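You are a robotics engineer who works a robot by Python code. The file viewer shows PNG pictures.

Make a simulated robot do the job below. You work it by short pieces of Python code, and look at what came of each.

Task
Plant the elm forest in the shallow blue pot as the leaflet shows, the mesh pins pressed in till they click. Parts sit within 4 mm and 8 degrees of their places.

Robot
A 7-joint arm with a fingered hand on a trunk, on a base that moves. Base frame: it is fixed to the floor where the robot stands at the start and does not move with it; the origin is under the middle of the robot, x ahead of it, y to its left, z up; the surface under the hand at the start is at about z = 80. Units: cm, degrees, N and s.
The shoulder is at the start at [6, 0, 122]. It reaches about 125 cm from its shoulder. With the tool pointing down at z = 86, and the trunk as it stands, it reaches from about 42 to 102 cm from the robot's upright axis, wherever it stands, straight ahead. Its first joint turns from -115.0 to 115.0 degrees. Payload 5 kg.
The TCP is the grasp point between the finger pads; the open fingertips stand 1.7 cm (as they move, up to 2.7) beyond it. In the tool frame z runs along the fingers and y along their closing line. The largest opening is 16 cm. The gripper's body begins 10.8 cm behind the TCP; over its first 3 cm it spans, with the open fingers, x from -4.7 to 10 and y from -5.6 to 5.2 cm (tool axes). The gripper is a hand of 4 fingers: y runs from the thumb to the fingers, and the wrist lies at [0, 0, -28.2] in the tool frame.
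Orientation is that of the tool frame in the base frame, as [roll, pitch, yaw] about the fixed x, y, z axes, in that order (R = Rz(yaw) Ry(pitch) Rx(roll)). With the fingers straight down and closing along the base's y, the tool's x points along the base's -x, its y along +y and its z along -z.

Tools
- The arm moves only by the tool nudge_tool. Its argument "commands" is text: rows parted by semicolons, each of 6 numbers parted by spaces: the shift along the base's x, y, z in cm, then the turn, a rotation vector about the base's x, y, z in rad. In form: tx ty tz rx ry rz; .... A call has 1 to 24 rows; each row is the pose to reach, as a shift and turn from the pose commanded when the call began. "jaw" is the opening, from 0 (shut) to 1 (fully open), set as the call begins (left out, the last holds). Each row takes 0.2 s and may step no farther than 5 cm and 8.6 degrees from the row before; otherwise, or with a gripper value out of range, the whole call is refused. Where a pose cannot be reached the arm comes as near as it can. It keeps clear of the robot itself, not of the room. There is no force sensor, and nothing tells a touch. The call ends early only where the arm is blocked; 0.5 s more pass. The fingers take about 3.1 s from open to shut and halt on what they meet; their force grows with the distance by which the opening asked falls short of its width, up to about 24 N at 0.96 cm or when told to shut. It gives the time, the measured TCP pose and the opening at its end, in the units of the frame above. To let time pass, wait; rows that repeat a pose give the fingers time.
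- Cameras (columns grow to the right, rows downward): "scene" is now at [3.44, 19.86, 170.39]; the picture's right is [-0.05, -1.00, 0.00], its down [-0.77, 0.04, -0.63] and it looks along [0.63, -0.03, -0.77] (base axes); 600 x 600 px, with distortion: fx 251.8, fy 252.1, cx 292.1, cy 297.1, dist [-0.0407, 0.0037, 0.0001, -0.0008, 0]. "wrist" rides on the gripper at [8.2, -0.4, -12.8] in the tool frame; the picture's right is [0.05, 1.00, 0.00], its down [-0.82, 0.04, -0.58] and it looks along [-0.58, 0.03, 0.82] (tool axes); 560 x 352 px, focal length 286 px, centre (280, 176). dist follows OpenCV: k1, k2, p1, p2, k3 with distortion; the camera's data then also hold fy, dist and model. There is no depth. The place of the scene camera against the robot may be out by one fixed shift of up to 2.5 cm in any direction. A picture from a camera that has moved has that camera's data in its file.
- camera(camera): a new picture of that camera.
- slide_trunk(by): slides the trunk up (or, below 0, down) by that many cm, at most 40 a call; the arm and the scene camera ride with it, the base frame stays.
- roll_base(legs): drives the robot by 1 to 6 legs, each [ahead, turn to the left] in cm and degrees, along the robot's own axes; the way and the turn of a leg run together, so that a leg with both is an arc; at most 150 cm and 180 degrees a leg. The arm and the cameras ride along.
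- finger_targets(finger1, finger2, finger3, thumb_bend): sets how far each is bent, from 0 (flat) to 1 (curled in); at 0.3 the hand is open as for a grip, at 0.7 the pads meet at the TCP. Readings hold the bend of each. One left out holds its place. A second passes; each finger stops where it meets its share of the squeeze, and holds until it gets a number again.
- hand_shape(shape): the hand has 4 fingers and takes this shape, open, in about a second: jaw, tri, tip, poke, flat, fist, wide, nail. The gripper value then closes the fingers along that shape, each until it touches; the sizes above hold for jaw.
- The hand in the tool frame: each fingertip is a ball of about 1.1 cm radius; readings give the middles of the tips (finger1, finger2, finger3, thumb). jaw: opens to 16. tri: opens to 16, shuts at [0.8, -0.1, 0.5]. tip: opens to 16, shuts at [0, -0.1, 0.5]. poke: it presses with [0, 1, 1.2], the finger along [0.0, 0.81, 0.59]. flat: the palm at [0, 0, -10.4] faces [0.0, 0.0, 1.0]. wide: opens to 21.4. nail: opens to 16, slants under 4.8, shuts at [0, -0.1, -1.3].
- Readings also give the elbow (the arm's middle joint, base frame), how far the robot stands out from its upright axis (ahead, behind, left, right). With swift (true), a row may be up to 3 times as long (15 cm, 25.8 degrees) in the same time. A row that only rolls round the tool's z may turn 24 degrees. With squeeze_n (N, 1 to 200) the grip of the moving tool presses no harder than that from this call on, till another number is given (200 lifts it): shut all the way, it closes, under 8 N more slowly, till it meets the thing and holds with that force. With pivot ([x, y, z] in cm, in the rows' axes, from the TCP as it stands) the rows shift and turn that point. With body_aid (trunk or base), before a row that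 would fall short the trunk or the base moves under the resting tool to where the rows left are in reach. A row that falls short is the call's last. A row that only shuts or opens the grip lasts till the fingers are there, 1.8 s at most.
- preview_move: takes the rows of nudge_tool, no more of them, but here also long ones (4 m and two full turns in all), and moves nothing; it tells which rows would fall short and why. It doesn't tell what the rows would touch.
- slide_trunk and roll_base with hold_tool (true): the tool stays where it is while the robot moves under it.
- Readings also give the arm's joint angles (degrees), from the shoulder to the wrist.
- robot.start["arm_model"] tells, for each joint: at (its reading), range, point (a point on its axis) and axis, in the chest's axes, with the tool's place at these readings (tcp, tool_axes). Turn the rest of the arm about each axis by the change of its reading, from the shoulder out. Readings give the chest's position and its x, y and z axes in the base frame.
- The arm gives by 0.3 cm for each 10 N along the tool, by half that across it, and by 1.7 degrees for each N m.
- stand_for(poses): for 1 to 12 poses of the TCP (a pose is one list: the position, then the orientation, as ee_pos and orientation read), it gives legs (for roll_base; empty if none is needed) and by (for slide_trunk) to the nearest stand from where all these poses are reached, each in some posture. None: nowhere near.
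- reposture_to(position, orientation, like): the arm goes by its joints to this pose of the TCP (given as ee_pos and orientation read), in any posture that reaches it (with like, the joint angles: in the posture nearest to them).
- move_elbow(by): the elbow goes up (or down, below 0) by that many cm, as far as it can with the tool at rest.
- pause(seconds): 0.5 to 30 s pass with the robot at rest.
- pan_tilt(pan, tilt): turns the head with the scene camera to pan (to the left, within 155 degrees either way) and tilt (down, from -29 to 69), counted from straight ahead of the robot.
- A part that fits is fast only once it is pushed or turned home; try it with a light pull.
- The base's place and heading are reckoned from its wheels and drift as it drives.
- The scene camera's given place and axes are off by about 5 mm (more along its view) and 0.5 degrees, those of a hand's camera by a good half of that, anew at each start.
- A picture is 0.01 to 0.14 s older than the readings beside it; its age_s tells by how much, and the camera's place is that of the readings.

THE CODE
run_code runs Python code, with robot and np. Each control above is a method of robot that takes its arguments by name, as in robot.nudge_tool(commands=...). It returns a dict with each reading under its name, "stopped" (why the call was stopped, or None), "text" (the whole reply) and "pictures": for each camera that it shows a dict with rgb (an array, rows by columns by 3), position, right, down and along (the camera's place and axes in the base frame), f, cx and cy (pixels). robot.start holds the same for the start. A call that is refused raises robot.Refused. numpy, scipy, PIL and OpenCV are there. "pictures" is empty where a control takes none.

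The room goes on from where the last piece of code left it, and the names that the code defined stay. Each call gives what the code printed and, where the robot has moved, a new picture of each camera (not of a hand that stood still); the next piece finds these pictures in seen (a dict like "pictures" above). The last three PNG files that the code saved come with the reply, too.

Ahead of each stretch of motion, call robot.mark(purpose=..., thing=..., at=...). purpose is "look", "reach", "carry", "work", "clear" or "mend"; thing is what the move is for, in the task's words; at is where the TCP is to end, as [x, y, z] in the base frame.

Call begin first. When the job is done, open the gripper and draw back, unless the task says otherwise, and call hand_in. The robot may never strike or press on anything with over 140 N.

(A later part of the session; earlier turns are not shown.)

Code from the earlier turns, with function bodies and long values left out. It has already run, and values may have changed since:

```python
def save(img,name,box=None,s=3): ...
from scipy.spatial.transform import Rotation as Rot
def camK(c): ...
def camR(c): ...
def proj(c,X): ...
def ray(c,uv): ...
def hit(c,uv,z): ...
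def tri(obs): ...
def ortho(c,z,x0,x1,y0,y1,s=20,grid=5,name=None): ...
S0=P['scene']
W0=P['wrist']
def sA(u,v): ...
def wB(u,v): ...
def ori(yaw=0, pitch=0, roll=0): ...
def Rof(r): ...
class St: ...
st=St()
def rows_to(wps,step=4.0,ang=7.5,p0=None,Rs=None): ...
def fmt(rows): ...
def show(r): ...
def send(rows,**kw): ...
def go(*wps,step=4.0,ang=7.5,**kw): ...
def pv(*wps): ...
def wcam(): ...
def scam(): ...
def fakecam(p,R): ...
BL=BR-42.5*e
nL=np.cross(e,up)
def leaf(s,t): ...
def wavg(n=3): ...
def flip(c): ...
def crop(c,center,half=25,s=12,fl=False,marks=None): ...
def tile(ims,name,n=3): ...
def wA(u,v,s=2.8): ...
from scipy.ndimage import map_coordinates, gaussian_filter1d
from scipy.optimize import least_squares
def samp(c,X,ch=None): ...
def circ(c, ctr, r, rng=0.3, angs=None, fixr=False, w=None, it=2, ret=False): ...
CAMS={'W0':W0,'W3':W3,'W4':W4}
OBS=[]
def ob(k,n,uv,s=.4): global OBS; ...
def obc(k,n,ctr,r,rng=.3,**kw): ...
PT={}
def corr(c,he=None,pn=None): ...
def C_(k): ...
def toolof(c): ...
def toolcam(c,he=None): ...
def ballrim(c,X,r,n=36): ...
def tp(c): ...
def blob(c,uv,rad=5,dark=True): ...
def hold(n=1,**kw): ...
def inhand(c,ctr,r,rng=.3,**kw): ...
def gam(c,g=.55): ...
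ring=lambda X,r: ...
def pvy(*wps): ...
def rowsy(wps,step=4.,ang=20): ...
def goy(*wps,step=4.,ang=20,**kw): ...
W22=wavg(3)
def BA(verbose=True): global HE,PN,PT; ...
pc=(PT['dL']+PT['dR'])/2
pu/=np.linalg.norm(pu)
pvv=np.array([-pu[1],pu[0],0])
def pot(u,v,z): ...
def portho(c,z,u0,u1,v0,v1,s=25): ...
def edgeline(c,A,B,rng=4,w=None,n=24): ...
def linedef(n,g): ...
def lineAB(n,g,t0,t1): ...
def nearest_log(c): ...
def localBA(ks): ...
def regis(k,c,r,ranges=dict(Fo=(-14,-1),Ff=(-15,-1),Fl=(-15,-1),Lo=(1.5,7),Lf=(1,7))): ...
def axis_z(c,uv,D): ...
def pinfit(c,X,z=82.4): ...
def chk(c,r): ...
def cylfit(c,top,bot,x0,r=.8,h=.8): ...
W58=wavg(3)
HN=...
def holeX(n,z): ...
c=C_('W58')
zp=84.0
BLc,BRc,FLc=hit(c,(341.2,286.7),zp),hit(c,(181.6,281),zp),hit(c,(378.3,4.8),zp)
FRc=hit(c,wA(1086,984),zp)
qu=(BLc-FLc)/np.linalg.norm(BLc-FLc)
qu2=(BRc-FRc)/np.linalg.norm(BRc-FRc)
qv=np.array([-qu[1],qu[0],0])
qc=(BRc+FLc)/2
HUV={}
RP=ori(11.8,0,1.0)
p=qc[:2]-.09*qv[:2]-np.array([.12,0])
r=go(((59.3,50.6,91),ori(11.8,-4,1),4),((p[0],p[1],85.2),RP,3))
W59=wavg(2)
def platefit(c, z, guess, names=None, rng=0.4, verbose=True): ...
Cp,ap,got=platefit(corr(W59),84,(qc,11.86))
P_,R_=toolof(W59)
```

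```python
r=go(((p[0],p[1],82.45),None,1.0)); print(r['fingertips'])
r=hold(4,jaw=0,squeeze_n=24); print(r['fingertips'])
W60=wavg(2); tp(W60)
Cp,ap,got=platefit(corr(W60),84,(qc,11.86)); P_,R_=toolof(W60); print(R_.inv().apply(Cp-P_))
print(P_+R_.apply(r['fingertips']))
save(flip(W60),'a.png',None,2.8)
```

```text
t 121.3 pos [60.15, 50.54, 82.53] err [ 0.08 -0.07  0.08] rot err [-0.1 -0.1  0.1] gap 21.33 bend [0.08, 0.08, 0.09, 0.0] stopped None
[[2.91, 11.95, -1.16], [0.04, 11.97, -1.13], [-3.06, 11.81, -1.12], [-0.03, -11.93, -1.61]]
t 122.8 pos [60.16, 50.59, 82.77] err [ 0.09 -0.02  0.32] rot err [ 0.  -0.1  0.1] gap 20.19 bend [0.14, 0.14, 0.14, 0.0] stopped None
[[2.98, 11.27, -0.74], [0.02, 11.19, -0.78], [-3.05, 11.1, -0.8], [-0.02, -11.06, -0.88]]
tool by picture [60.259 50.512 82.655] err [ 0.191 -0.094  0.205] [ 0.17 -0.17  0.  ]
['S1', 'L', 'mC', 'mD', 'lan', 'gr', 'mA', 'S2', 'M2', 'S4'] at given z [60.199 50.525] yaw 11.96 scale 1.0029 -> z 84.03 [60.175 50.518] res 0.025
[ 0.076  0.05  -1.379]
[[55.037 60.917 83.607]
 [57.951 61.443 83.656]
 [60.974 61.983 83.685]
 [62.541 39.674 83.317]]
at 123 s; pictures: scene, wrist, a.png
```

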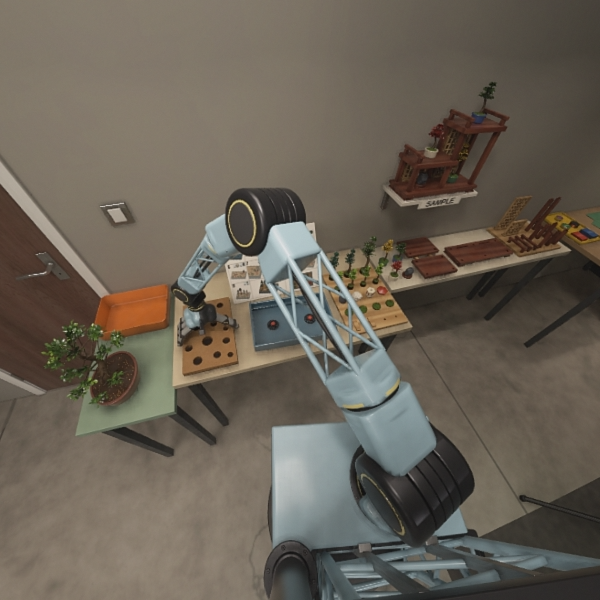

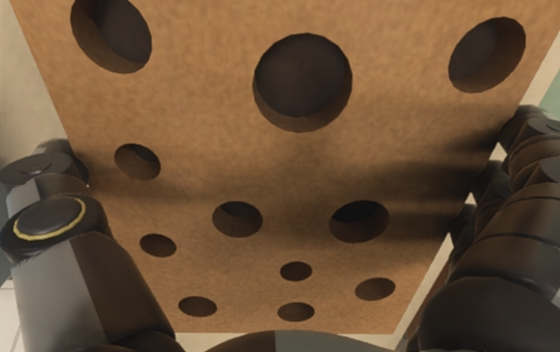

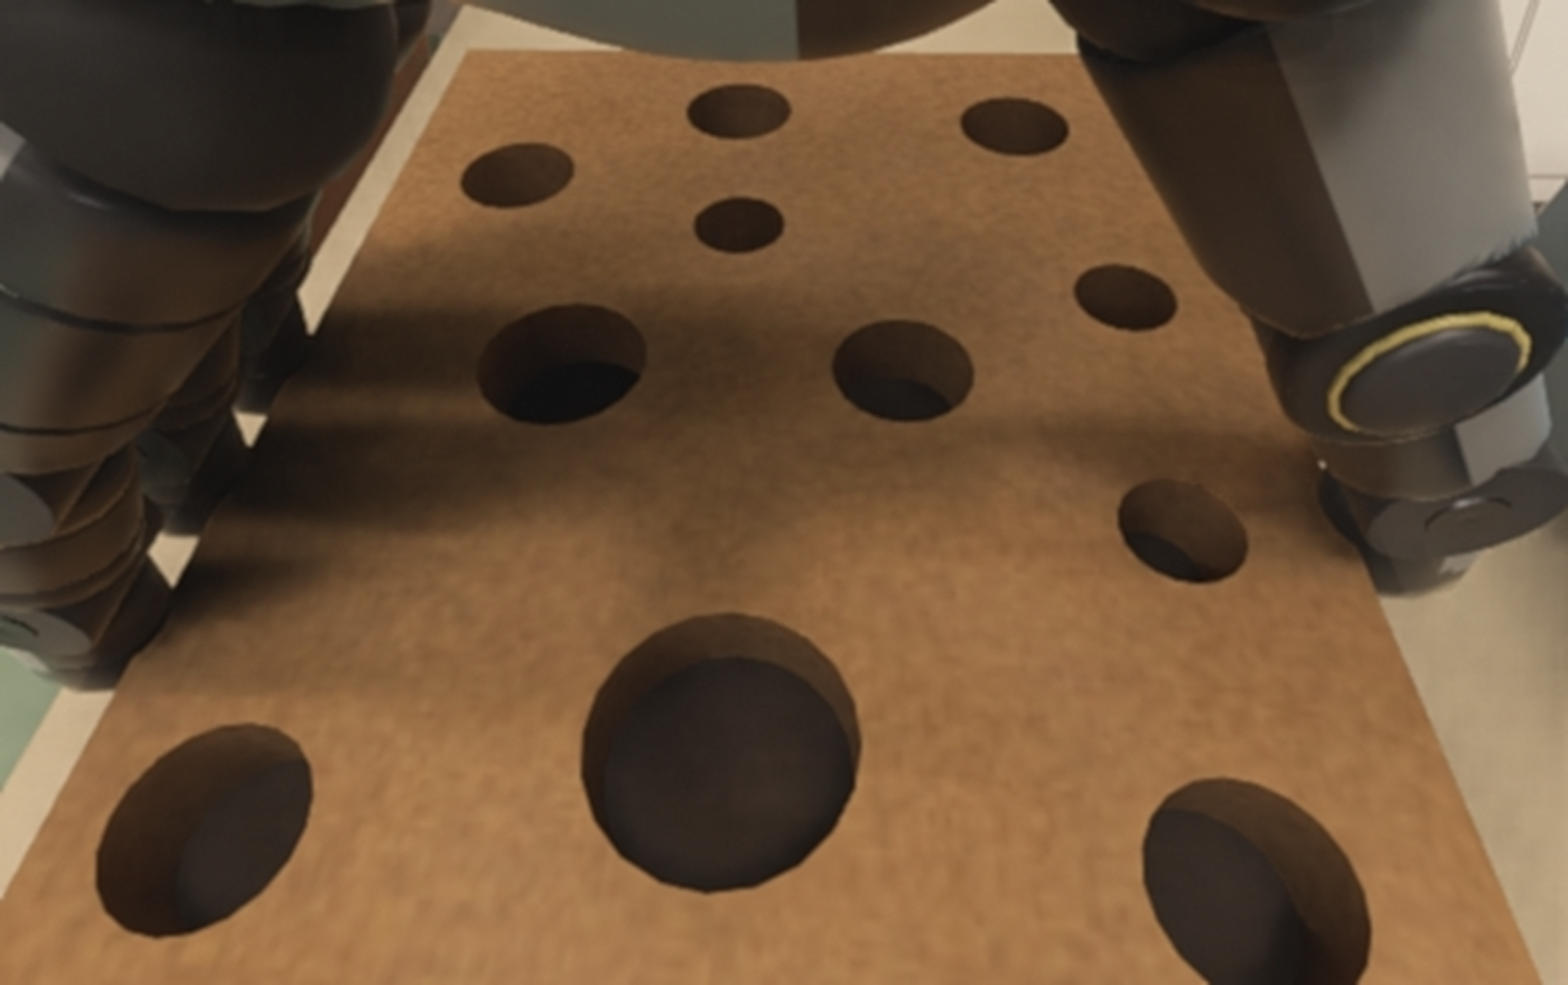

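```python
def platepose(c,init,names=None,rng=.35,verbose=True):
    # full pose of the plate (top centre, rotation) in the camera's frame of reference; init=(C,Rot)
    C0,Q0=init
    for it in range(3):
        E=[];use=[]
        for n in (names or HN):
            r_=HN[n][2]*.965; X=C0+Q0.apply([*HUV[n],0]); A_=np.radians(np.arange(0,360,10)); D=Q0.apply(np.c_[np.cos(A_),np.sin(A_),0*A_])
            uv=proj(c,X+1.2*r_*D)
            if uv.min()<2 or uv[:,0].max()>557 or uv[:,1].max()>340 or (X-c['position'])@c['along']<3: continue
            rs=r_+np.linspace(-rng,rng,31); XX=X+D[:,None]*rs[None,:,None]; I=samp(c,XX); G=gaussian_filter1d(I,1.5,axis=1,order=1,mode='nearest')@np.array([1,.5,0])
            k=G[:,2:-2].argmax(1)+2; E.append((n,proj(c,XX[np.arange(len(A_)),k])))
        def f(x):
            Q=Rot.from_rotvec(x[3:])*Q0; C=C0+x[:3]; nrm=Q.apply([0,0,1.]); r=[]
            for n,uv in E:
                d=ray(c,uv); t_=((C-c['position'])@nrm)/(d@nrm); Y=Q.inv().apply(c['position']+d*t_[:,None]-C)
                r.append(np.hypot(Y[:,0]-HUV[n][0],Y[:,1]-HUV[n][1])-HN[n][2]*.965)
            return np.concatenate(r)
        s=least_squares(f,np.zeros(6),loss='cauchy',f_scale=.03); C0=C0+s.x[:3]; Q0=Rot.from_rotvec(s.x[3:])*Q0
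    if verbose: print([e_[0] for e_ in E],'C',C0,'rpy',Q0.as_euler('xyz',degrees=True).round(2),'res',np.median(np.abs(s.fun)).round(3))
    return C0,Q0
C60,Q60=platepose(corr(W60),(Cp,Rot.from_euler('z',ap,degrees=True)))
P_,R_=toolof(W60); CH,QH=R_.inv().apply(C60-P_),R_.inv()*Q60; print(CH)
robot.mark(purpose='carry',thing='soil plate',at=[64.6,16.3,85.2])
r=go(((p[0],p[1],84.2),None,.6)); print(r['fingertips'])
W61=wavg(2); tp(W61); P_,R_=toolof(W61)
C61,Q61=platepose(corr(W61),(P_+R_.apply(CH),R_*QH),rng=.5); print(R_.inv().apply(C61-P_))
```

```text
['S1', 'L', 'mC', 'mD', 'lan', 'gr', 'mA', 'S2', 'M2', 'S4'] C [60.154 50.526 84.03 ] rpy [-0.05 -0.13 11.9 ] res 0.023
[ 0.094  0.062 -1.374]
t 123.8 pos [60.1, 50.55, 84.3] err [ 0.03 -0.06  0.1 ] rot err [-0.1 -0.1  0.1] gap 19.95 bend [0.15, 0.14, 0.15, 0.0] stopped None
[[3.01, 11.03, -0.66], [-0.02, 11.15, -0.72], [-3.04, 11.09, -0.65], [-0.01, -11.19, -0.84]]
tool by picture [60.102 50.566 84.197] err [ 0.035 -0.039 -0.003] [ 0.07 -0.07 -0.16]
['S1', 'L', 'mC', 'mD', 'lan', 'gr', 'mA', 'S2', 'M2', 'S4'] C [60.01  50.569 85.476] rpy [-0.49 -0.22 11.76] res 0.031
[ 0.088  0.045 -1.278]
at 124 s; pictures: scene, wrist
```

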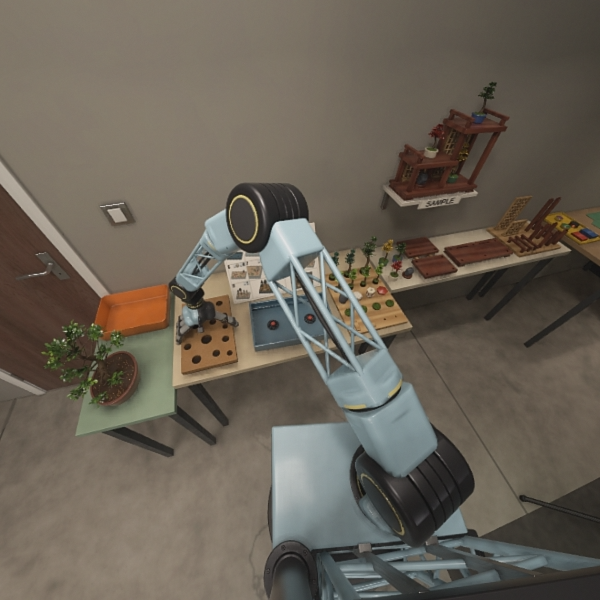

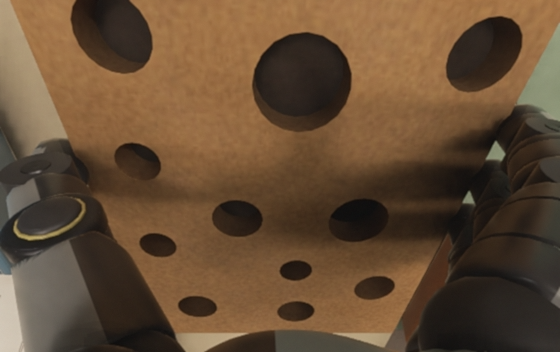

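```python
CH,QH=R_.inv().apply(C61-P_),R_.inv()*Q61
potC=pot(0,-.14,0); print(potC)
Qt=Rot.from_euler('z',8.1-90,degrees=True); Rt=Qt*QH.inv(); pt=np.r_[potC[:2],88.4]-Rt.apply(CH); print(pt,Rt.as_euler('xyz',degrees=True))
def Ry(y): return Rot.from_euler('z',y+81.9,degrees=True)*Rt
wps=[((59.6,50.6,87.2),Ry(11.8),1.2),((56.5,47,87.4),Ry(2),2),((56.5,33,87.4),Ry(-42),2.6),((62,20,87.4),Ry(-76),2.6),((pt[0],pt[1],pt[2]),Rt,1.7)]
rows=rows_to(wps,ang=7); print(len(rows))
cor=np.array([[a_*16.1,b_*10.1,z] for a_ in(-1,1) for b_ in(-1,1) for z in(0,-2.4)])
print(np.round([min((P__+R__.apply(CH+QH.apply(cor))-BL)@nL) for P__,R__ in rows],1))
r=send(rows); print(r['fingertips'],r['joint angles'])
W62=wavg(2); tp(W62); P_,R_=toolof(W62)
C62,Q62=platepose(corr(W62),(P_+R_.apply(CH),R_*QH),rng=.5); print(R_.inv().apply(C62-P_))
S62=scam(); save(S62['rgb'],'a.png',(200,250,380,380),7)
```

```text
[64.618 16.314  0.   ]
[64.619 16.228 87.121] [178.462  -0.132  97.975]
22
[ 0.7  1.4  2.   2.7  3.4  4.2  4.   3.9  4.1  4.5  5.1  5.9  6.8  7.2  7.6  8.2  8.9  9.8 10.7 10.4  9.4  8.4]
t 128.6 pos [64.78, 16.07, 87.25] err [ 0.16 -0.16  0.13] rot err [-0.  -0.2  0. ] gap 12.07 bend [0.42, 0.41, 0.41, 0.39] stopped None
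[[2.99, 6.68, 0.58], [-0.01, 6.77, 0.71], [-2.97, 6.82, 0.69], [0.03, -7.49, 0.49]] [-14.2, 42.9, 1.5, 112.7, -2.6, 22.7, 9.6]
tool by picture [64.768 16.147 87.231] err [ 0.149 -0.081  0.111] [ 0.02 -0.35  0.09]
['mC', 'mD', 'lan', 'gr', 'mA', 'S2', 'M2', 'S4'] C [64.952 17.187 89.402] rpy [ -1.96   0.9  -83.14] res 0.226
[ 1.008  0.399 -2.157]
at 132 s; pictures: scene, wrist, a.png
```

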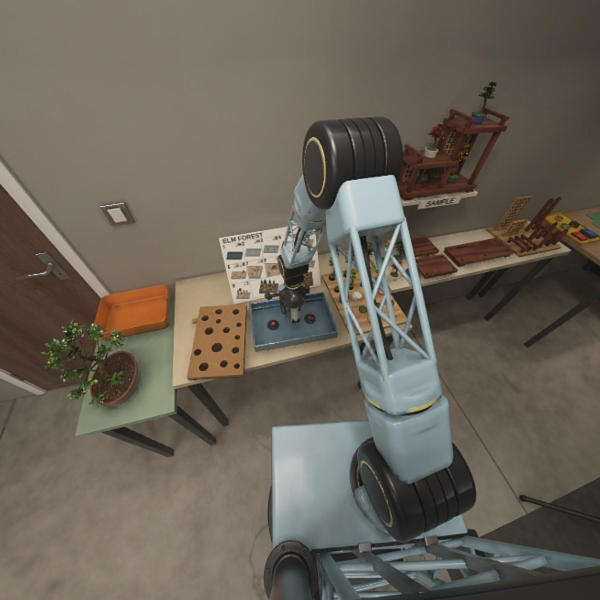

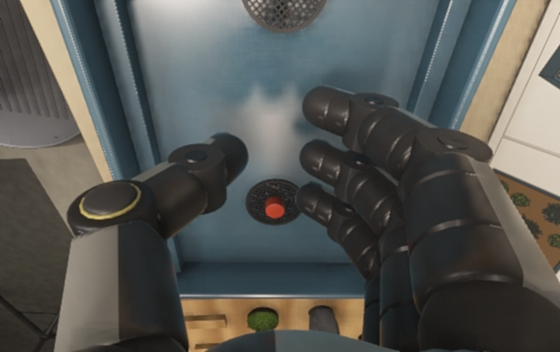

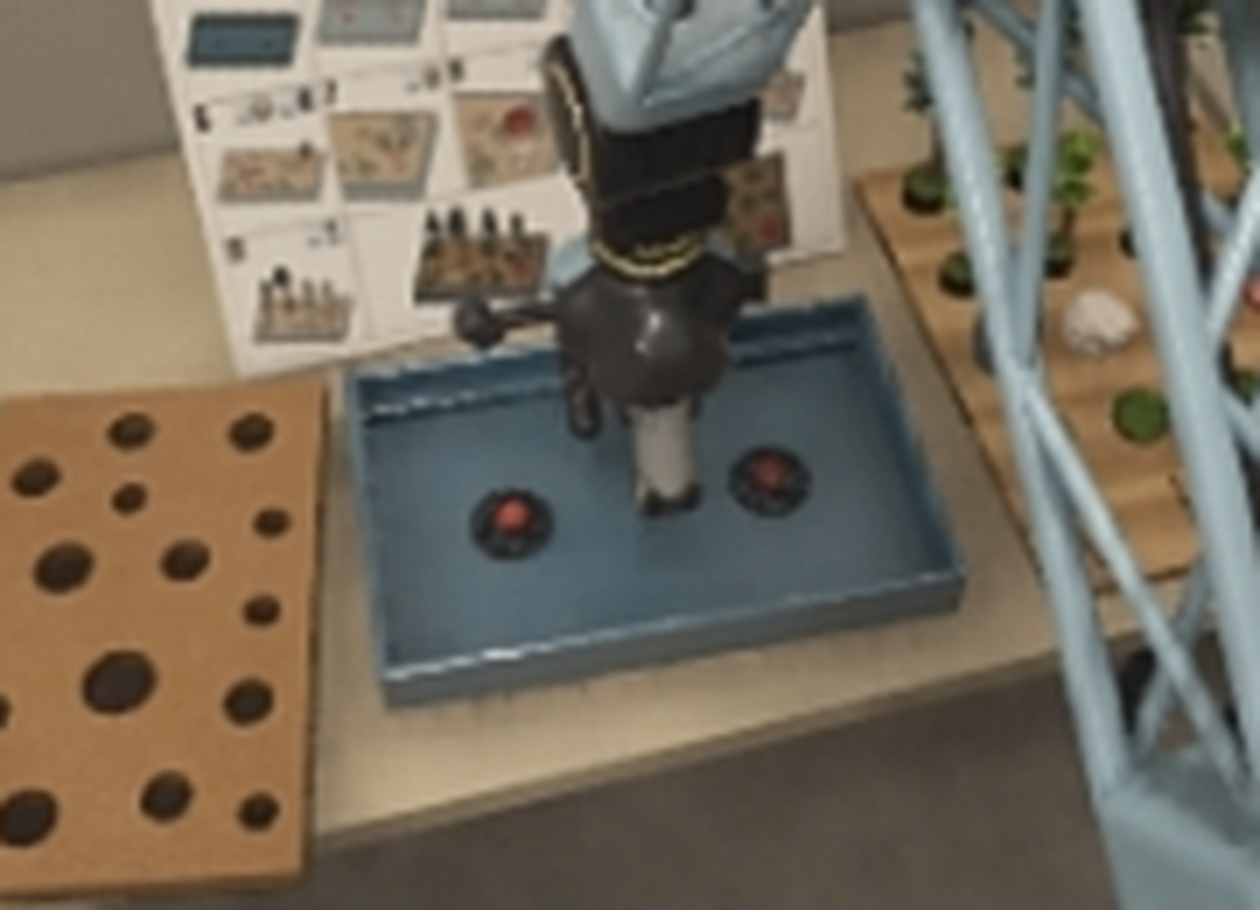

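```python
S62=scam()
ia=ortho(S0,84,35,100,-5,70,12); ib=ortho(S62,84,35,100,-5,70,12)
tile([ia,ib],'a.png',2)
print(S0['position'],S62['position'])
save(S62['rgb'],'b.png',(160,215,350,400),7)
```

```text
[  3.44  19.86 170.39] [  3.45  19.87 170.39]
at 133 s; pictures: a.png, b.png
```

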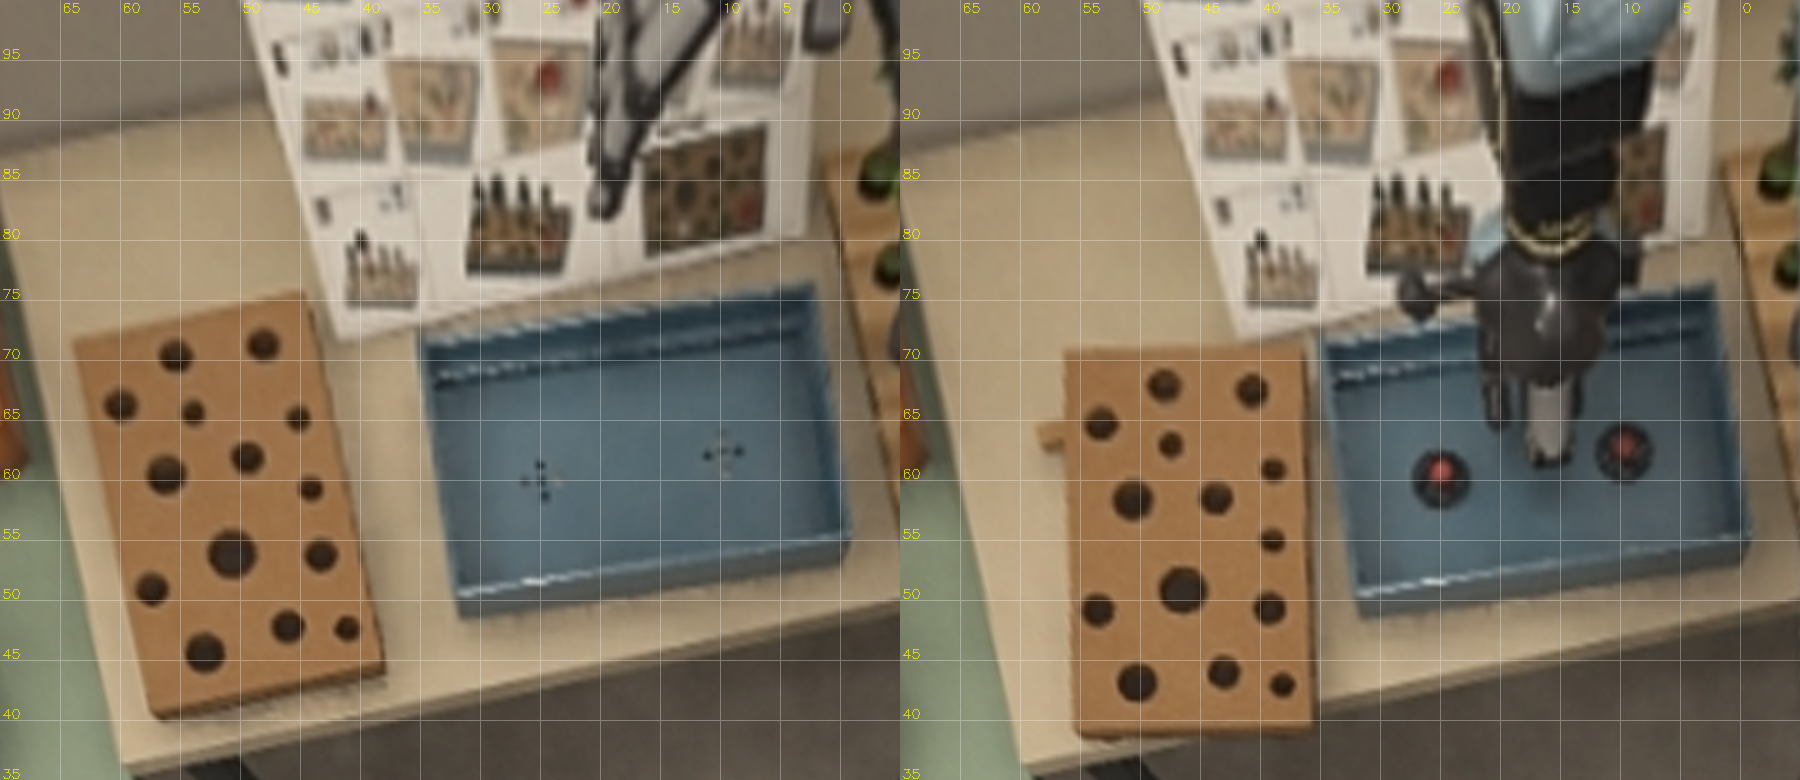

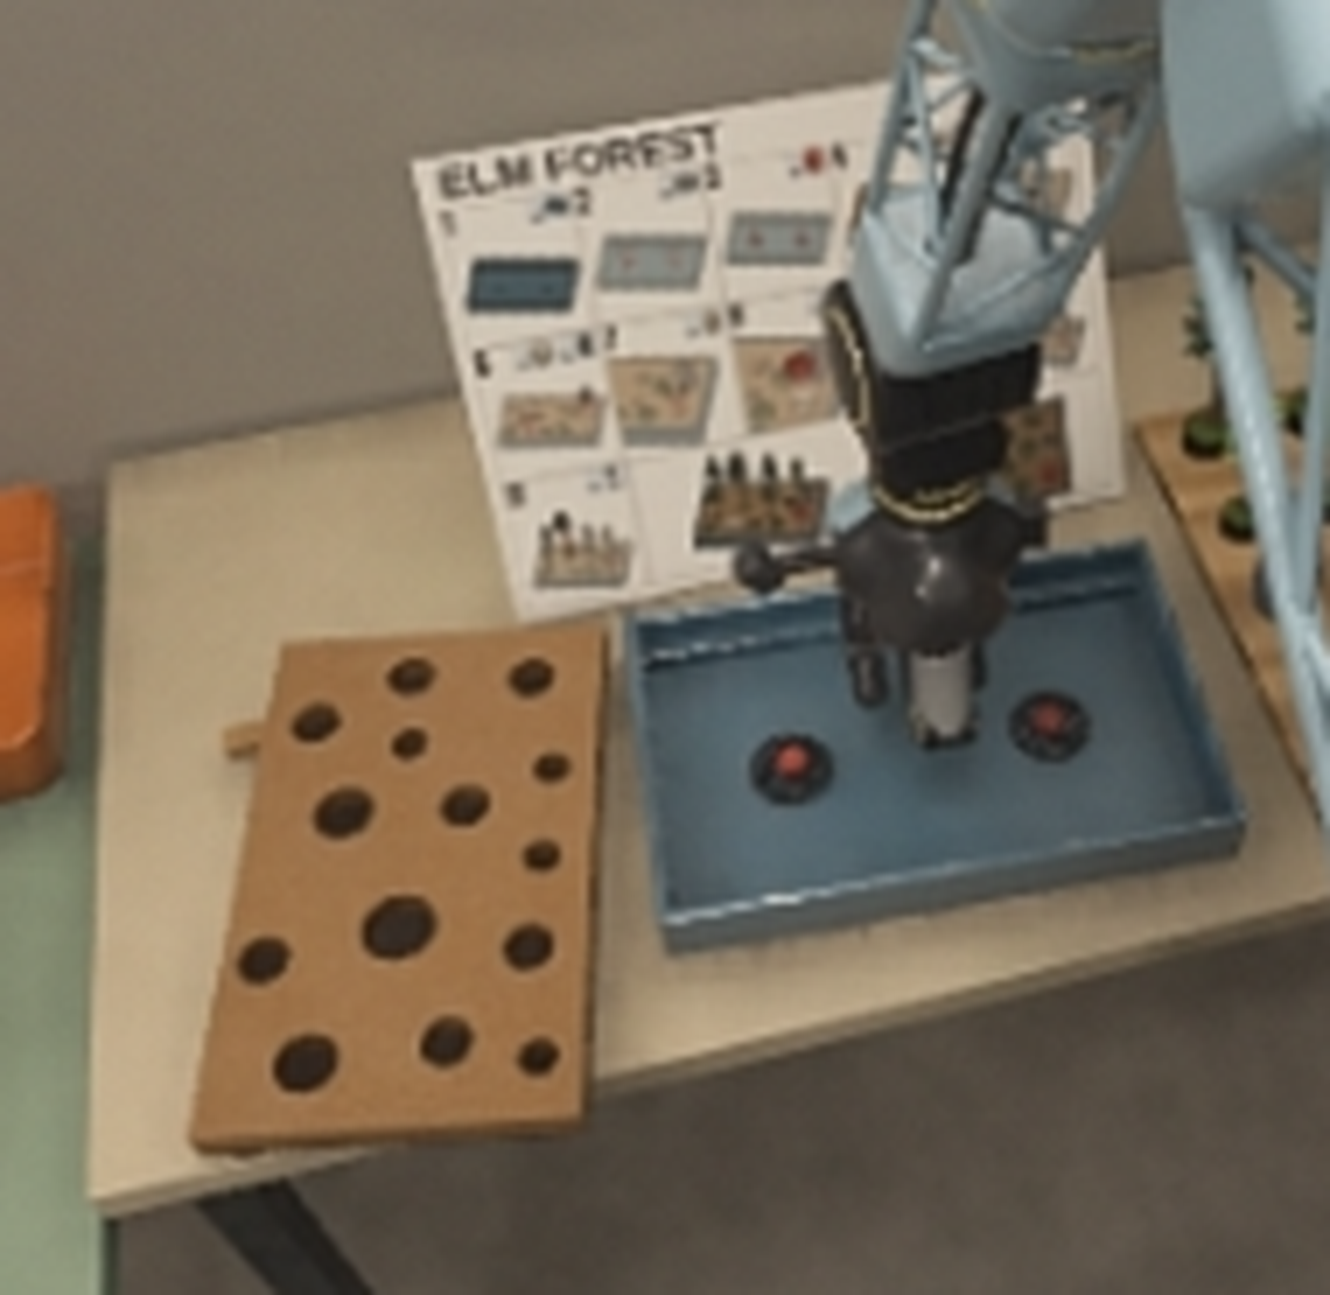

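```python
# offset of the scene camera, from the plate's first place
def hole_scene(S,X): return circ(S,X,1.5,.8,w=[1,.5,0],it=3)[0]
sh0=np.array([53.8,50.7,84]); L0s=circ(S0,sh0,2.0,.8,w=[1,.5,0],it=3)[0]; Ltrue=qc+HUV['L'][0]*qu+HUV['L'][1]*qv; dS=Ltrue-L0s; print(dS)
L1=circ(S62,[50.8,46.5,84],2.0,.8,w=[1,.5,0],it=3)[0]+dS; G1=circ(S62,[67.8,48,84],1.4,.8,w=[1,.5,0],it=3)[0]+dS
dd=HUV['gr']-HUV['L']; ap=np.degrees(np.arctan2(*(G1-L1)[[1,0]])-np.arctan2(dd[1],dd[0])); Q=Rot.from_euler('z',ap,degrees=True); Cp=L1-Q.apply([*HUV['L'],0]); print(Cp,ap)
gp=Cp+Q.apply([-4.57,6.32,0]); print(gp)
robot.mark(purpose='mend',thing='soil plate',at=[float(round(v,1)) for v in (gp[0],gp[1],83.8)])
r=robot.hand_shape(shape='jaw'); show(r)
r=go(((61,24,91),ori(-62),3.5),((54,46,91),ori(-8),3.5),((gp[0]-.1,gp[1],87.5),ori(ap),3),jaw=.525,squeeze_n=200); st.yaw=ap
print(r['fingertips'])
W63=wavg(2); tp(W63)
save(flip(W63),'a.png',None,2.8)
Cp,ap,got=platefit(corr(W63),84,(Cp,ap),rng=.6)
```

```text
[ 1.781 -0.355  0.   ]
[57.174 45.637 84.   ] 1.7192795063027673
[52.416 51.817 84.   ]
t 133.5 pos [64.81, 16.06, 87.25] err [ 0.19 -0.17  0.13] rot err [ 0.  -0.3  0.2] gap 15.97 bend [0.33, 0.33, 0.33, 0.31] stopped None
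t 136.8 pos [52.5, 51.87, 87.51] err [0.18 0.05 0.01] rot err [-0.   0.2 -0. ] gap 8.33 bend [0.49, 0.49, 0.49, 0.49] stopped None
[[2.91, 5.21, 0.59], [0.01, 5.22, 0.62], [-3.04, 5.12, 0.52], [0.05, -5.47, 0.37]]
tool by picture [52.458 51.801 87.622] err [ 0.142 -0.017  0.122] [ 0.2   0.18 -0.02]
['S1', 'L', 'wr', 'gr', 'mA', 'S2', 'M2'] at given z [57.171 45.438] yaw 1.2 scale 1.007 -> z 84.12 [57.08  45.477] res 0.018
at 137 s; pictures: scene, wrist, a.png
```

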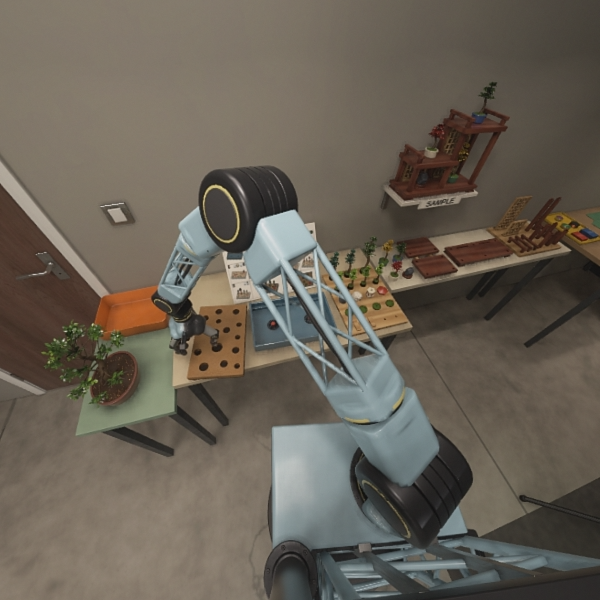

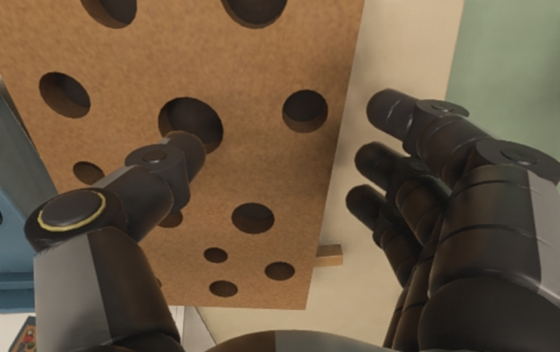

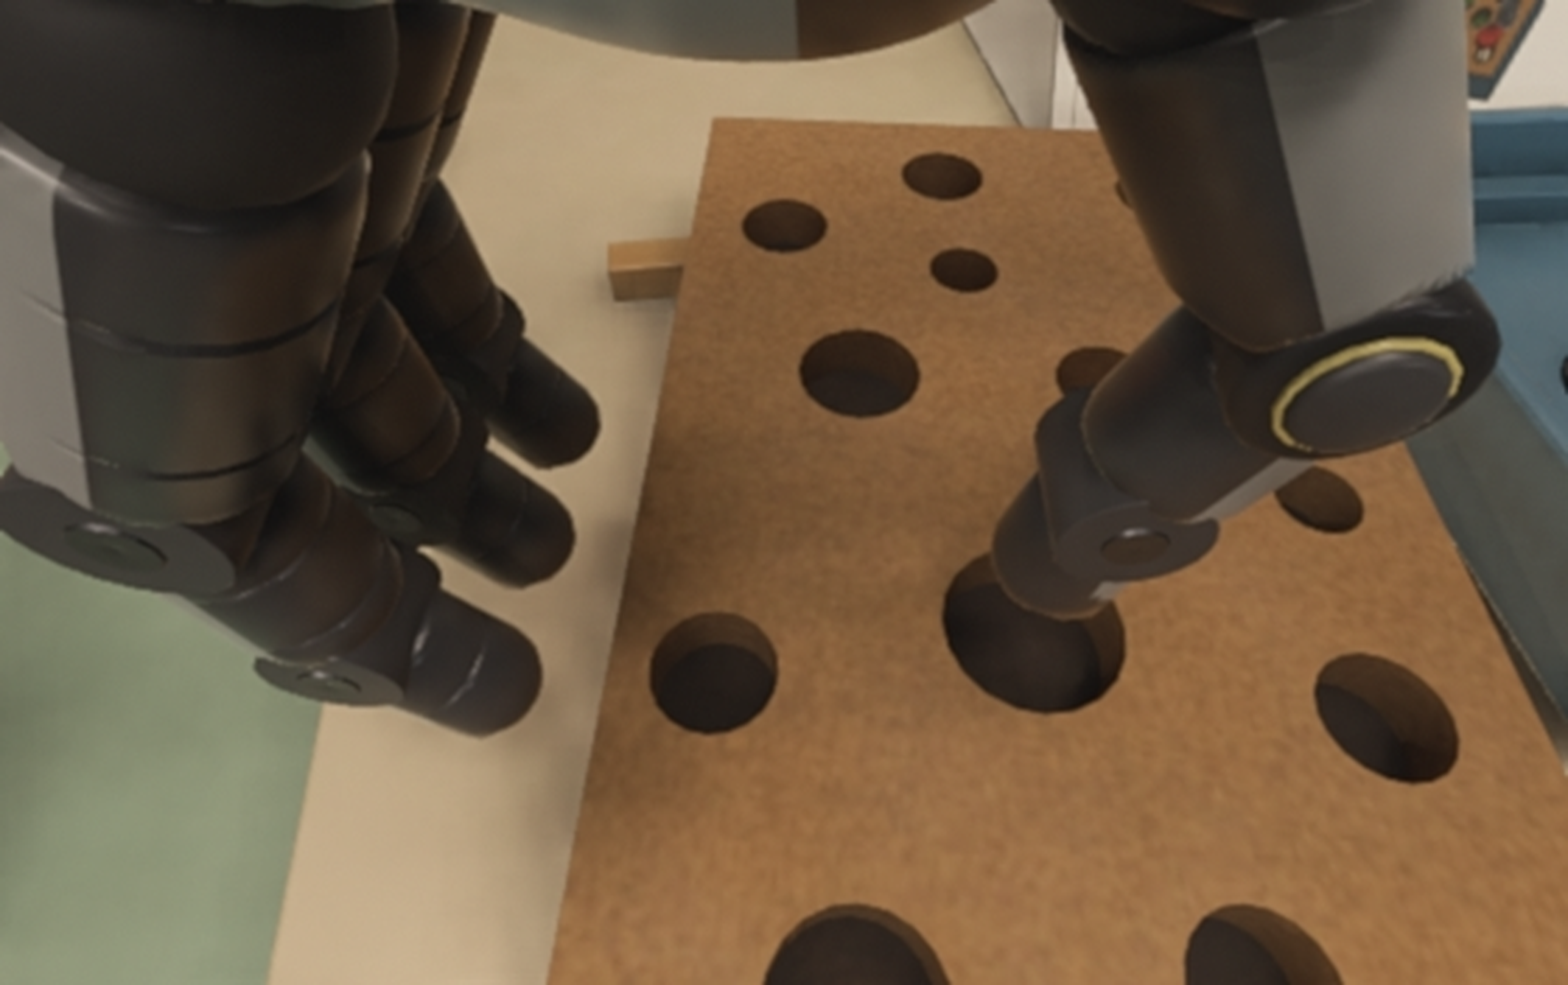

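```python
Q=Rot.from_euler('z',ap,degrees=True); gp=Cp+Q.apply([-4.57,6.32,0]); P_,R_=toolof(W63); d=(gp-P_)[:2]; print(d)
p=st.p[:2]+d*.8+[.05,0]
r=goy(((p[0],p[1],85.4),ap,1.2),((p[0],p[1],83.72),ap,.6)); print(r['fingertips'])
r=hold(4,jaw=0); print(r['fingertips'])
W64=wavg(2); tp(W64); P_,R_=toolof(W64)
vis=['S1','wr','gr','mA','S2','M2']
C64,Q64=platepose(corr(W64),(np.r_[Cp[:2],84.05],Q),names=vis); CH,QH=R_.inv().apply(C64-P_),R_.inv()*Q64; print(CH)
print(P_+R_.apply(r['fingertips']))
save(flip(W64),'a.png',None,2.8)
```

```text
[-0.079 -0.101]
t 138.1 pos [52.38, 51.66, 84.05] err [ 0.08 -0.08  0.33] rot err [-0.2 -0.   0.1] gap 8.33 bend [0.49, 0.49, 0.49, 0.49] stopped None
[[2.91, 5.21, 0.59], [0.01, 5.22, 0.62], [-3.04, 5.12, 0.52], [0.05, -5.47, 0.37]]
t 139.6 pos [52.37, 51.62, 83.99] err [ 0.07 -0.12  0.27] rot err [-0.6 -0.   0.1] gap 7.62 bend [0.51, 0.51, 0.51, 0.51] stopped None
[[2.94, 4.94, 0.62], [0.03, 4.87, 0.57], [-3.03, 4.9, 0.55], [0.01, -4.96, 0.38]]
tool by picture [52.366 51.629 83.746] err [ 0.063 -0.108  0.026] [-0.32 -0.1   0.05]
['S1', 'gr', 'mA', 'S2', 'M2'] C [56.996 45.528 83.934] rpy [0.17 0.   1.26] res 0.02
[-4.497 -6.201 -0.144]
[[49.32  56.5   83.093]
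 [52.231 56.494 83.149]
 [55.289 56.59  83.174]
 [52.464 46.668 83.395]]
at 140 s; pictures: scene, wrist, a.png
```

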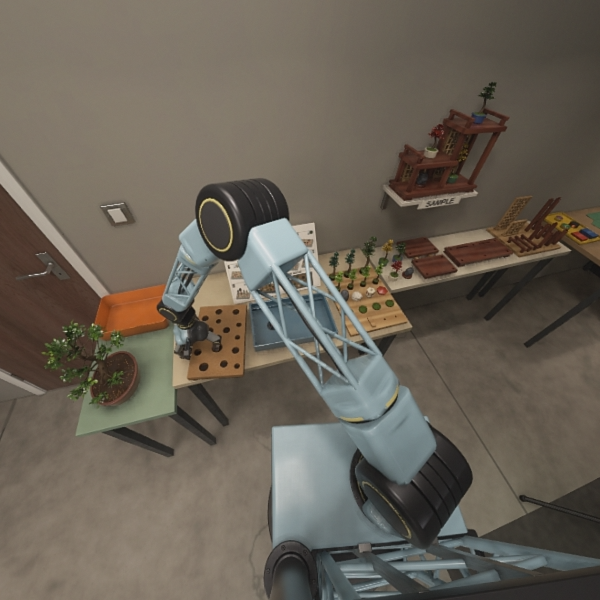

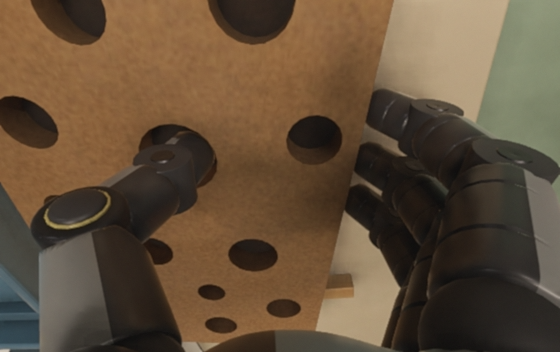

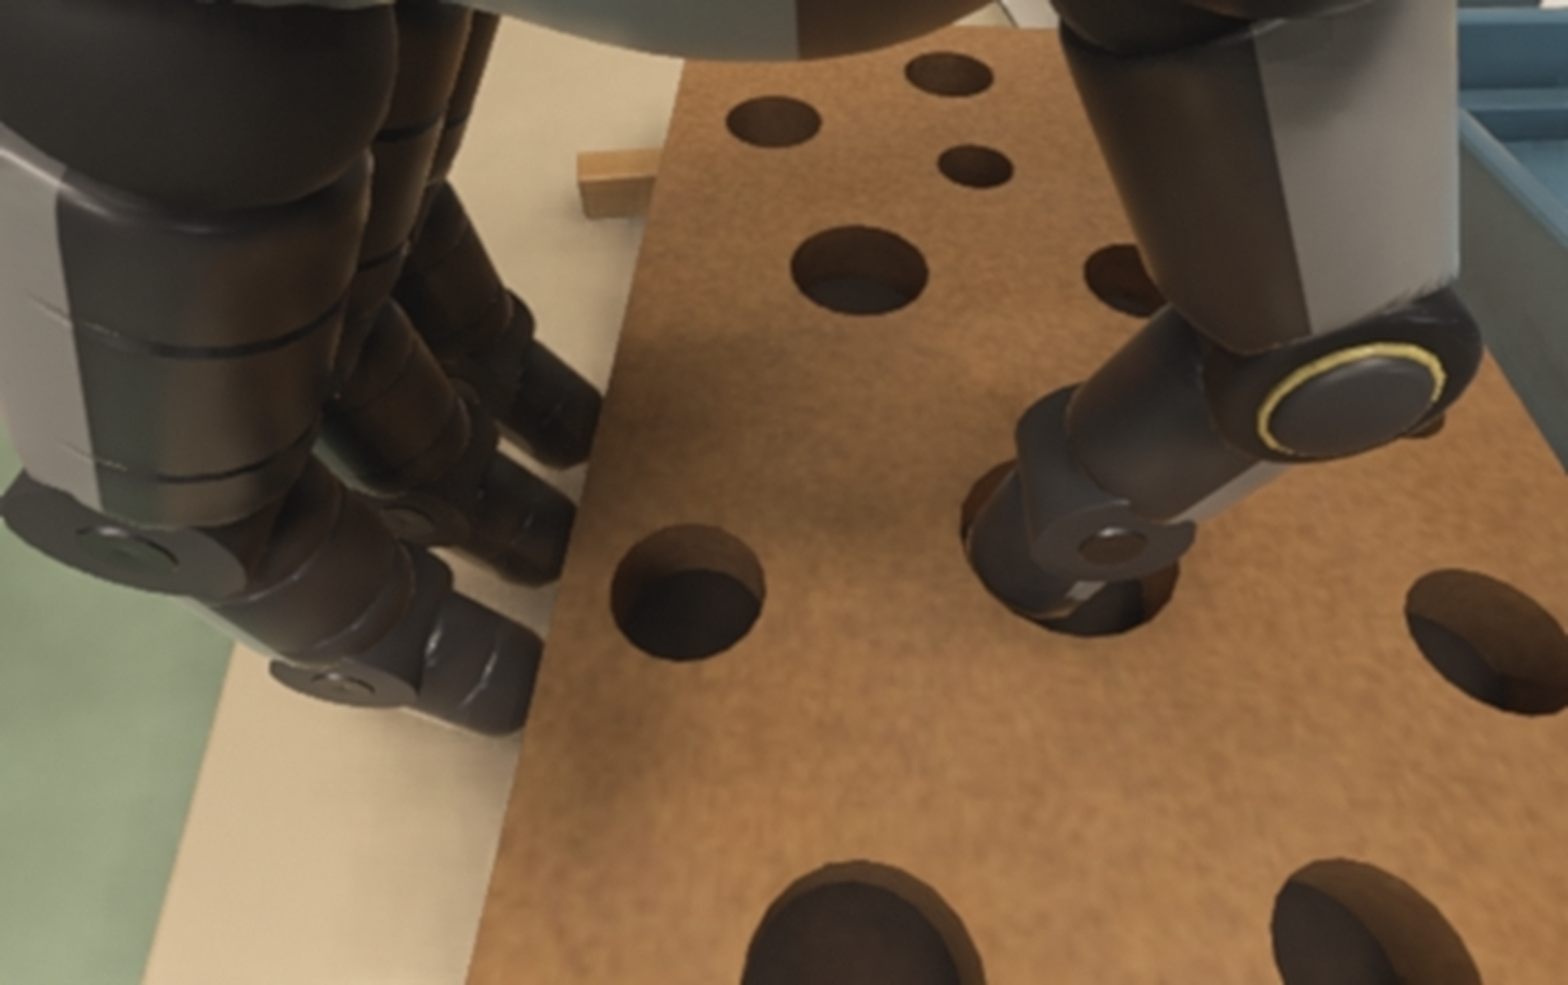

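```python
robot.mark(purpose='carry',thing='soil plate',at=[70.2,21.7,85.2])
r=goy(((p[0],p[1],85.4),None,.55)); print(r['fingertips'])
W65=wavg(1); tp(W65); P_,R_=toolof(W65)
C65,Q65=platepose(corr(W65),(P_+R_.apply(CH),R_*QH),names=vis,rng=.6); print(R_.inv().apply(C65-P_))
W66=wavg(1); P_,R_=toolof(W66)
C66,Q66=platepose(corr(W66),(C65,Q65),names=vis,rng=.4); print(R_.inv().apply(C66-P_))
save(flip(W66),'a.png',None,2.8)
```

```text
t 141.1 pos [52.37, 51.8, 85.36] err [ 0.07  0.06 -0.04] rot err [0.3 0.2 0.1] gap 6.9 bend [0.52, 0.52, 0.52, 0.54] stopped None
[[3.04, 4.68, 0.56], [0.04, 4.77, 0.6], [-3.03, 4.72, 0.61], [-0.02, -4.49, 0.42]]
tool by picture [52.32  51.753 85.293] err [ 0.017  0.016 -0.107] [0.47 0.19 0.08]
['S1', 'wr', 'gr', 'mA', 'S2', 'M2'] C [56.901 45.567 84.835] rpy [ 3.29 -1.59  0.95] res 0.111
[-4.443 -6.29   0.392]
['S1', 'wr', 'gr', 'mA', 'S2', 'M2'] C [56.895 45.558 84.867] rpy [ 3.33 -1.7   0.93] res 0.079
[-4.436 -6.298  0.36 ]
at 141 s; pictures: scene, wrist, a.png
```

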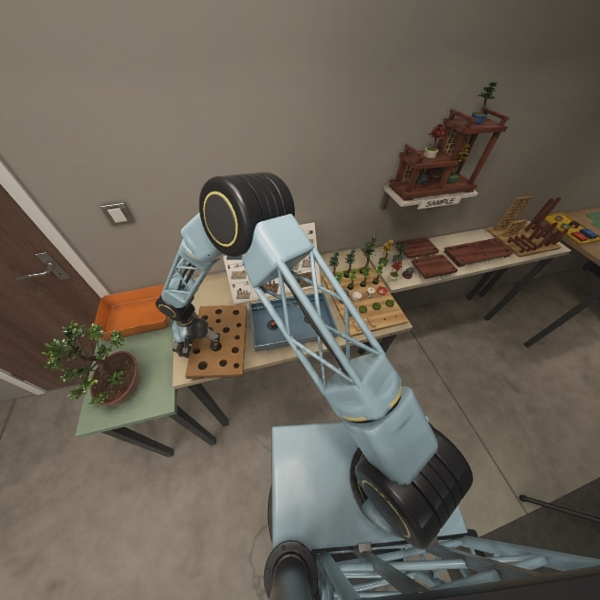

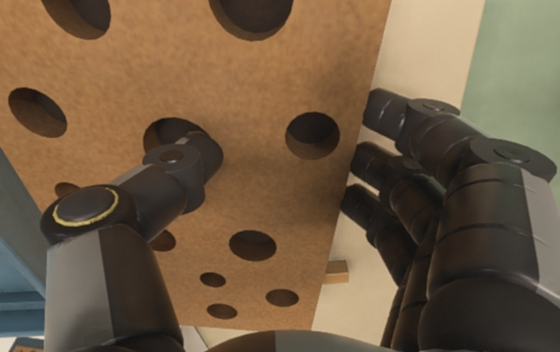

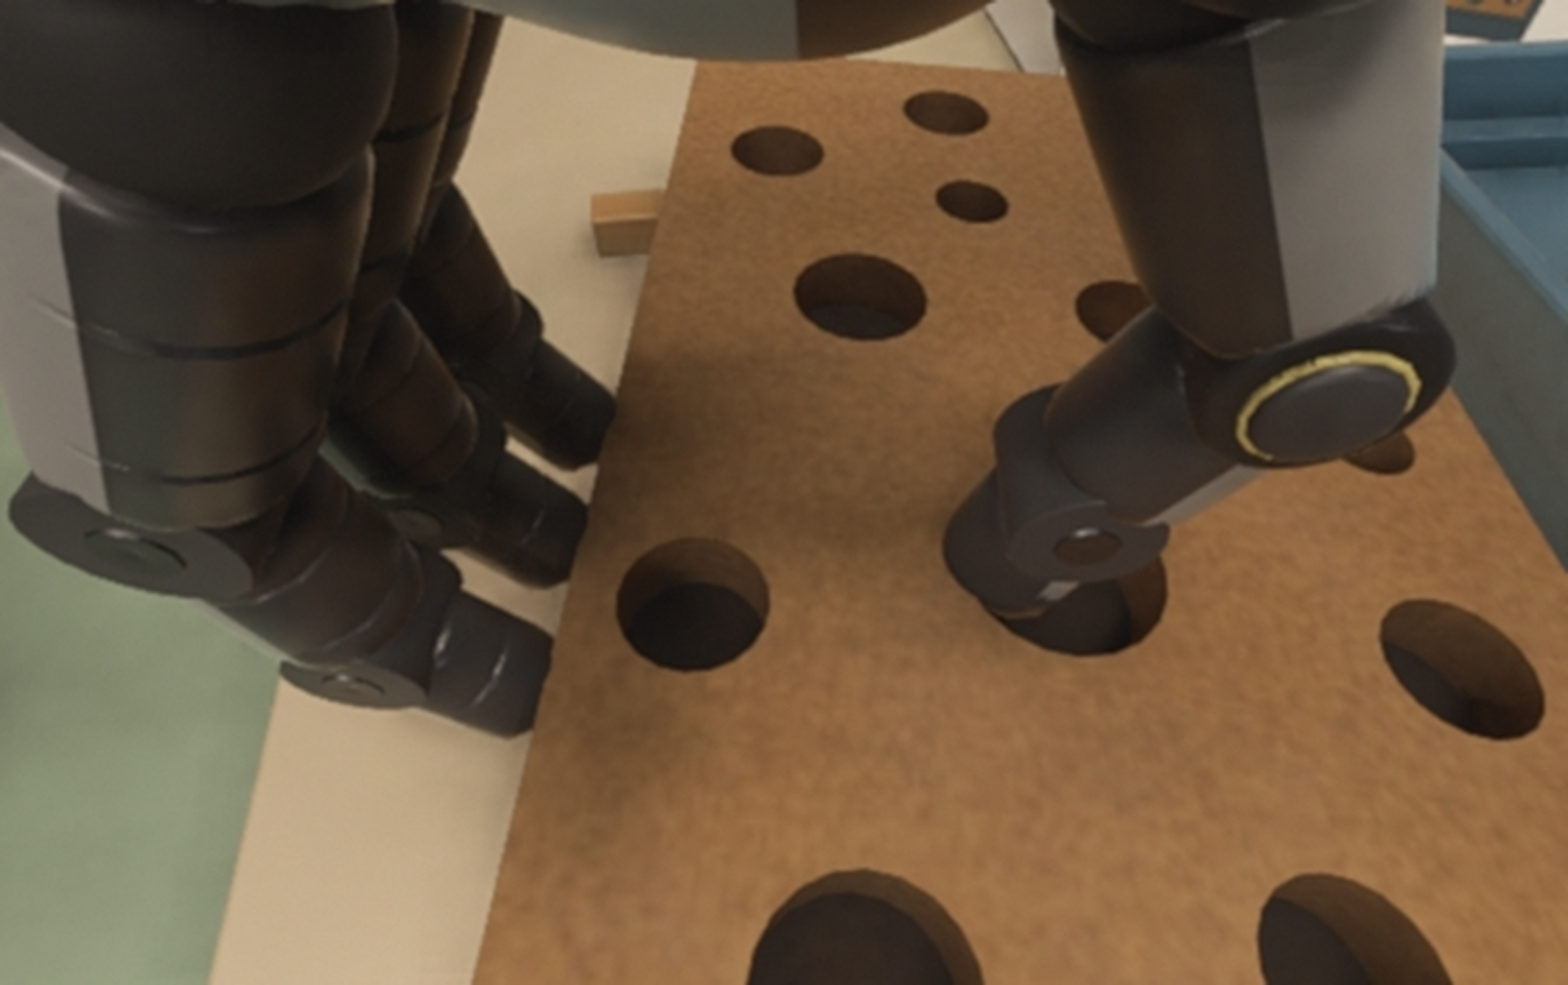

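```python
robot.mark(purpose='mend',thing='soil plate',at=[52.3,51.7,83.5])
r=goy(((p[0],p[1],84.5),None,.5))
r=hold(2,jaw=.53); print(r['fingertips'])
W67=wavg(1); P_,R_=toolof(W67)
Cp,ap,got=platefit(corr(W67),84,(np.array([57.0,45.5,84]),1.2),rng=.6)
Q=Rot.from_euler('z',ap,degrees=True); gp=Cp+Q.apply([-4.57,6.3,0]); d=(gp-P_)[:2]; print(d)
# depth of the big hole, from an earlier picture
c=corr(W59); X=hit(c,proj(c,np.array([60.132,50.55,83.97])+Rot.from_euler('z',11.91,degrees=True).apply([*HUV['L'],0])),83.97)
for z in (82.4,82.2,82.0,81.8): print(z,circ(c,[X[0],X[1],z],2.03,.3,angs=np.arange(-50,75,5),fixr=True,w=[1,.5,0]),X)
```

```text
t 141.8 pos [52.51, 51.81, 84.64] err [0.21 0.07 0.14] rot err [-0.3 -0.2  0.1] gap 6.89 bend [0.52, 0.52, 0.52, 0.54] stopped None
t 143.4 pos [52.35, 51.76, 84.54] err [0.05 0.02 0.04] rot err [-0.2 -0.2  0.1] gap 8.55 bend [0.48, 0.48, 0.49, 0.49] stopped None
[[2.96, 5.37, 0.55], [0.03, 5.36, 0.57], [-3.0, 5.24, 0.71], [0.05, -5.46, 0.46]]
['S1', 'L', 'gr', 'mA', 'S2', 'M2'] at given z [56.976 45.719] yaw 1.23 scale 0.998 -> z 83.97 [57.002 45.708] res 0.011
[-0.129  0.062]
82.4 (array([55.536, 50.094, 82.4  ]), 2.03, np.float64(0.010918957325684264)) [55.549 50.135 83.97 ]
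82.2 (array([55.605, 50.122, 82.2  ]), 2.03, np.float64(0.01605054117880833)) [55.549 50.135 83.97 ]
82.0 (array([55.672, 50.154, 82.   ]), 2.03, np.float64(0.011055113343567236)) [55.549 50.135 83.97 ]
81.8 (array([55.745, 50.181, 81.8  ]), 2.03, np.float64(0.011598202586758699)) [55.549 50.135 83.97 ]
at 143 s; pictures: scene, wrist
```

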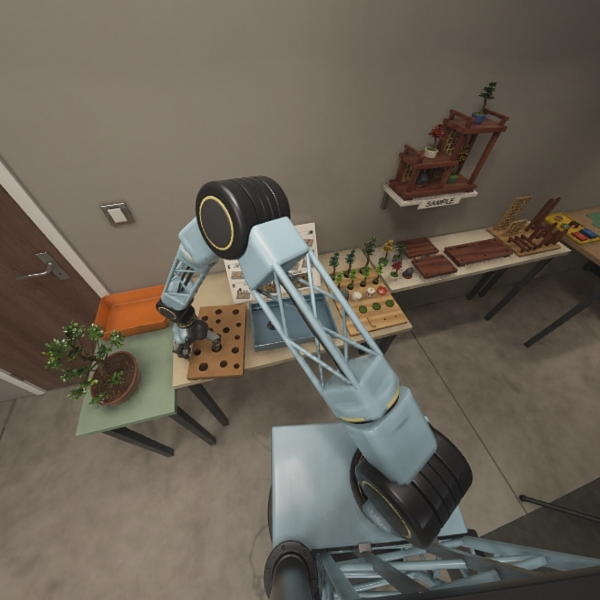

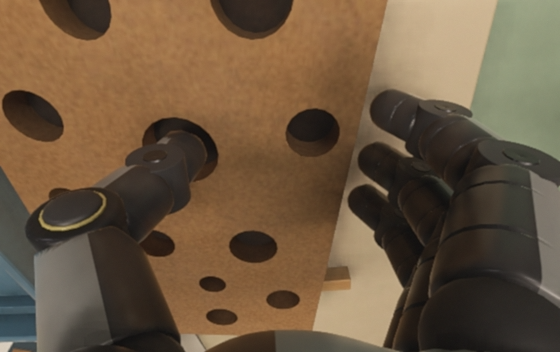

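```python
import inspect
print(st.p, st.yaw, vis)
print(st.last['text'])
W=wavg(3); S=scam()
from PIL import Image
Image.fromarray(W['rgb'].astype(np.uint8)).resize((1120,704),Image.LANCZOS).save('w.png')
Image.fromarray(S['rgb'].astype(np.uint8)).resize((1200,1200),Image.LANCZOS).save('s.png')
```

```text
[52.303 51.737 84.5  ] 1.1981142265721143 ['S1', 'wr', 'gr', 'mA', 'S2', 'M2']
time: 143.4
ee_pos: [52.35, 51.76, 84.54]
orientation: [-179.8, 0.2, -178.7]
finger_gap: 8.55
shape: jaw
bend: [0.48, 0.48, 0.49, 0.49]
fingertips: [[2.96, 5.37, 0.55], [0.03, 5.36, 0.57], [-3.0, 5.24, 0.71], [0.05, -5.46, 0.46]]
joint angles: [-34.9, 53.2, 18.5, 97.0, -27.4, 34.3, -21.9]
elbow: [40.19, 25.5, 148.53]
joints allow a turn about the tool's z of: [260.0, -180.0]
trunk travel left (down, up): [-57.5, 41.5]
robot x, y, heading: [-0.12, -0.26, 0.1]
stands out: [58.3, 31.0, 60.7, 35.0]
chest position: [0.01, -0.0, 122.17]
chest axes: [[1.0, 0.0, -0.0001], [0.0, 1.0, -0.0003], [0.0001, 0.0003, 1.0]]
head pan, tilt: [-2.9, 50.7]
at 143 s; pictures: w.png, s.png
```

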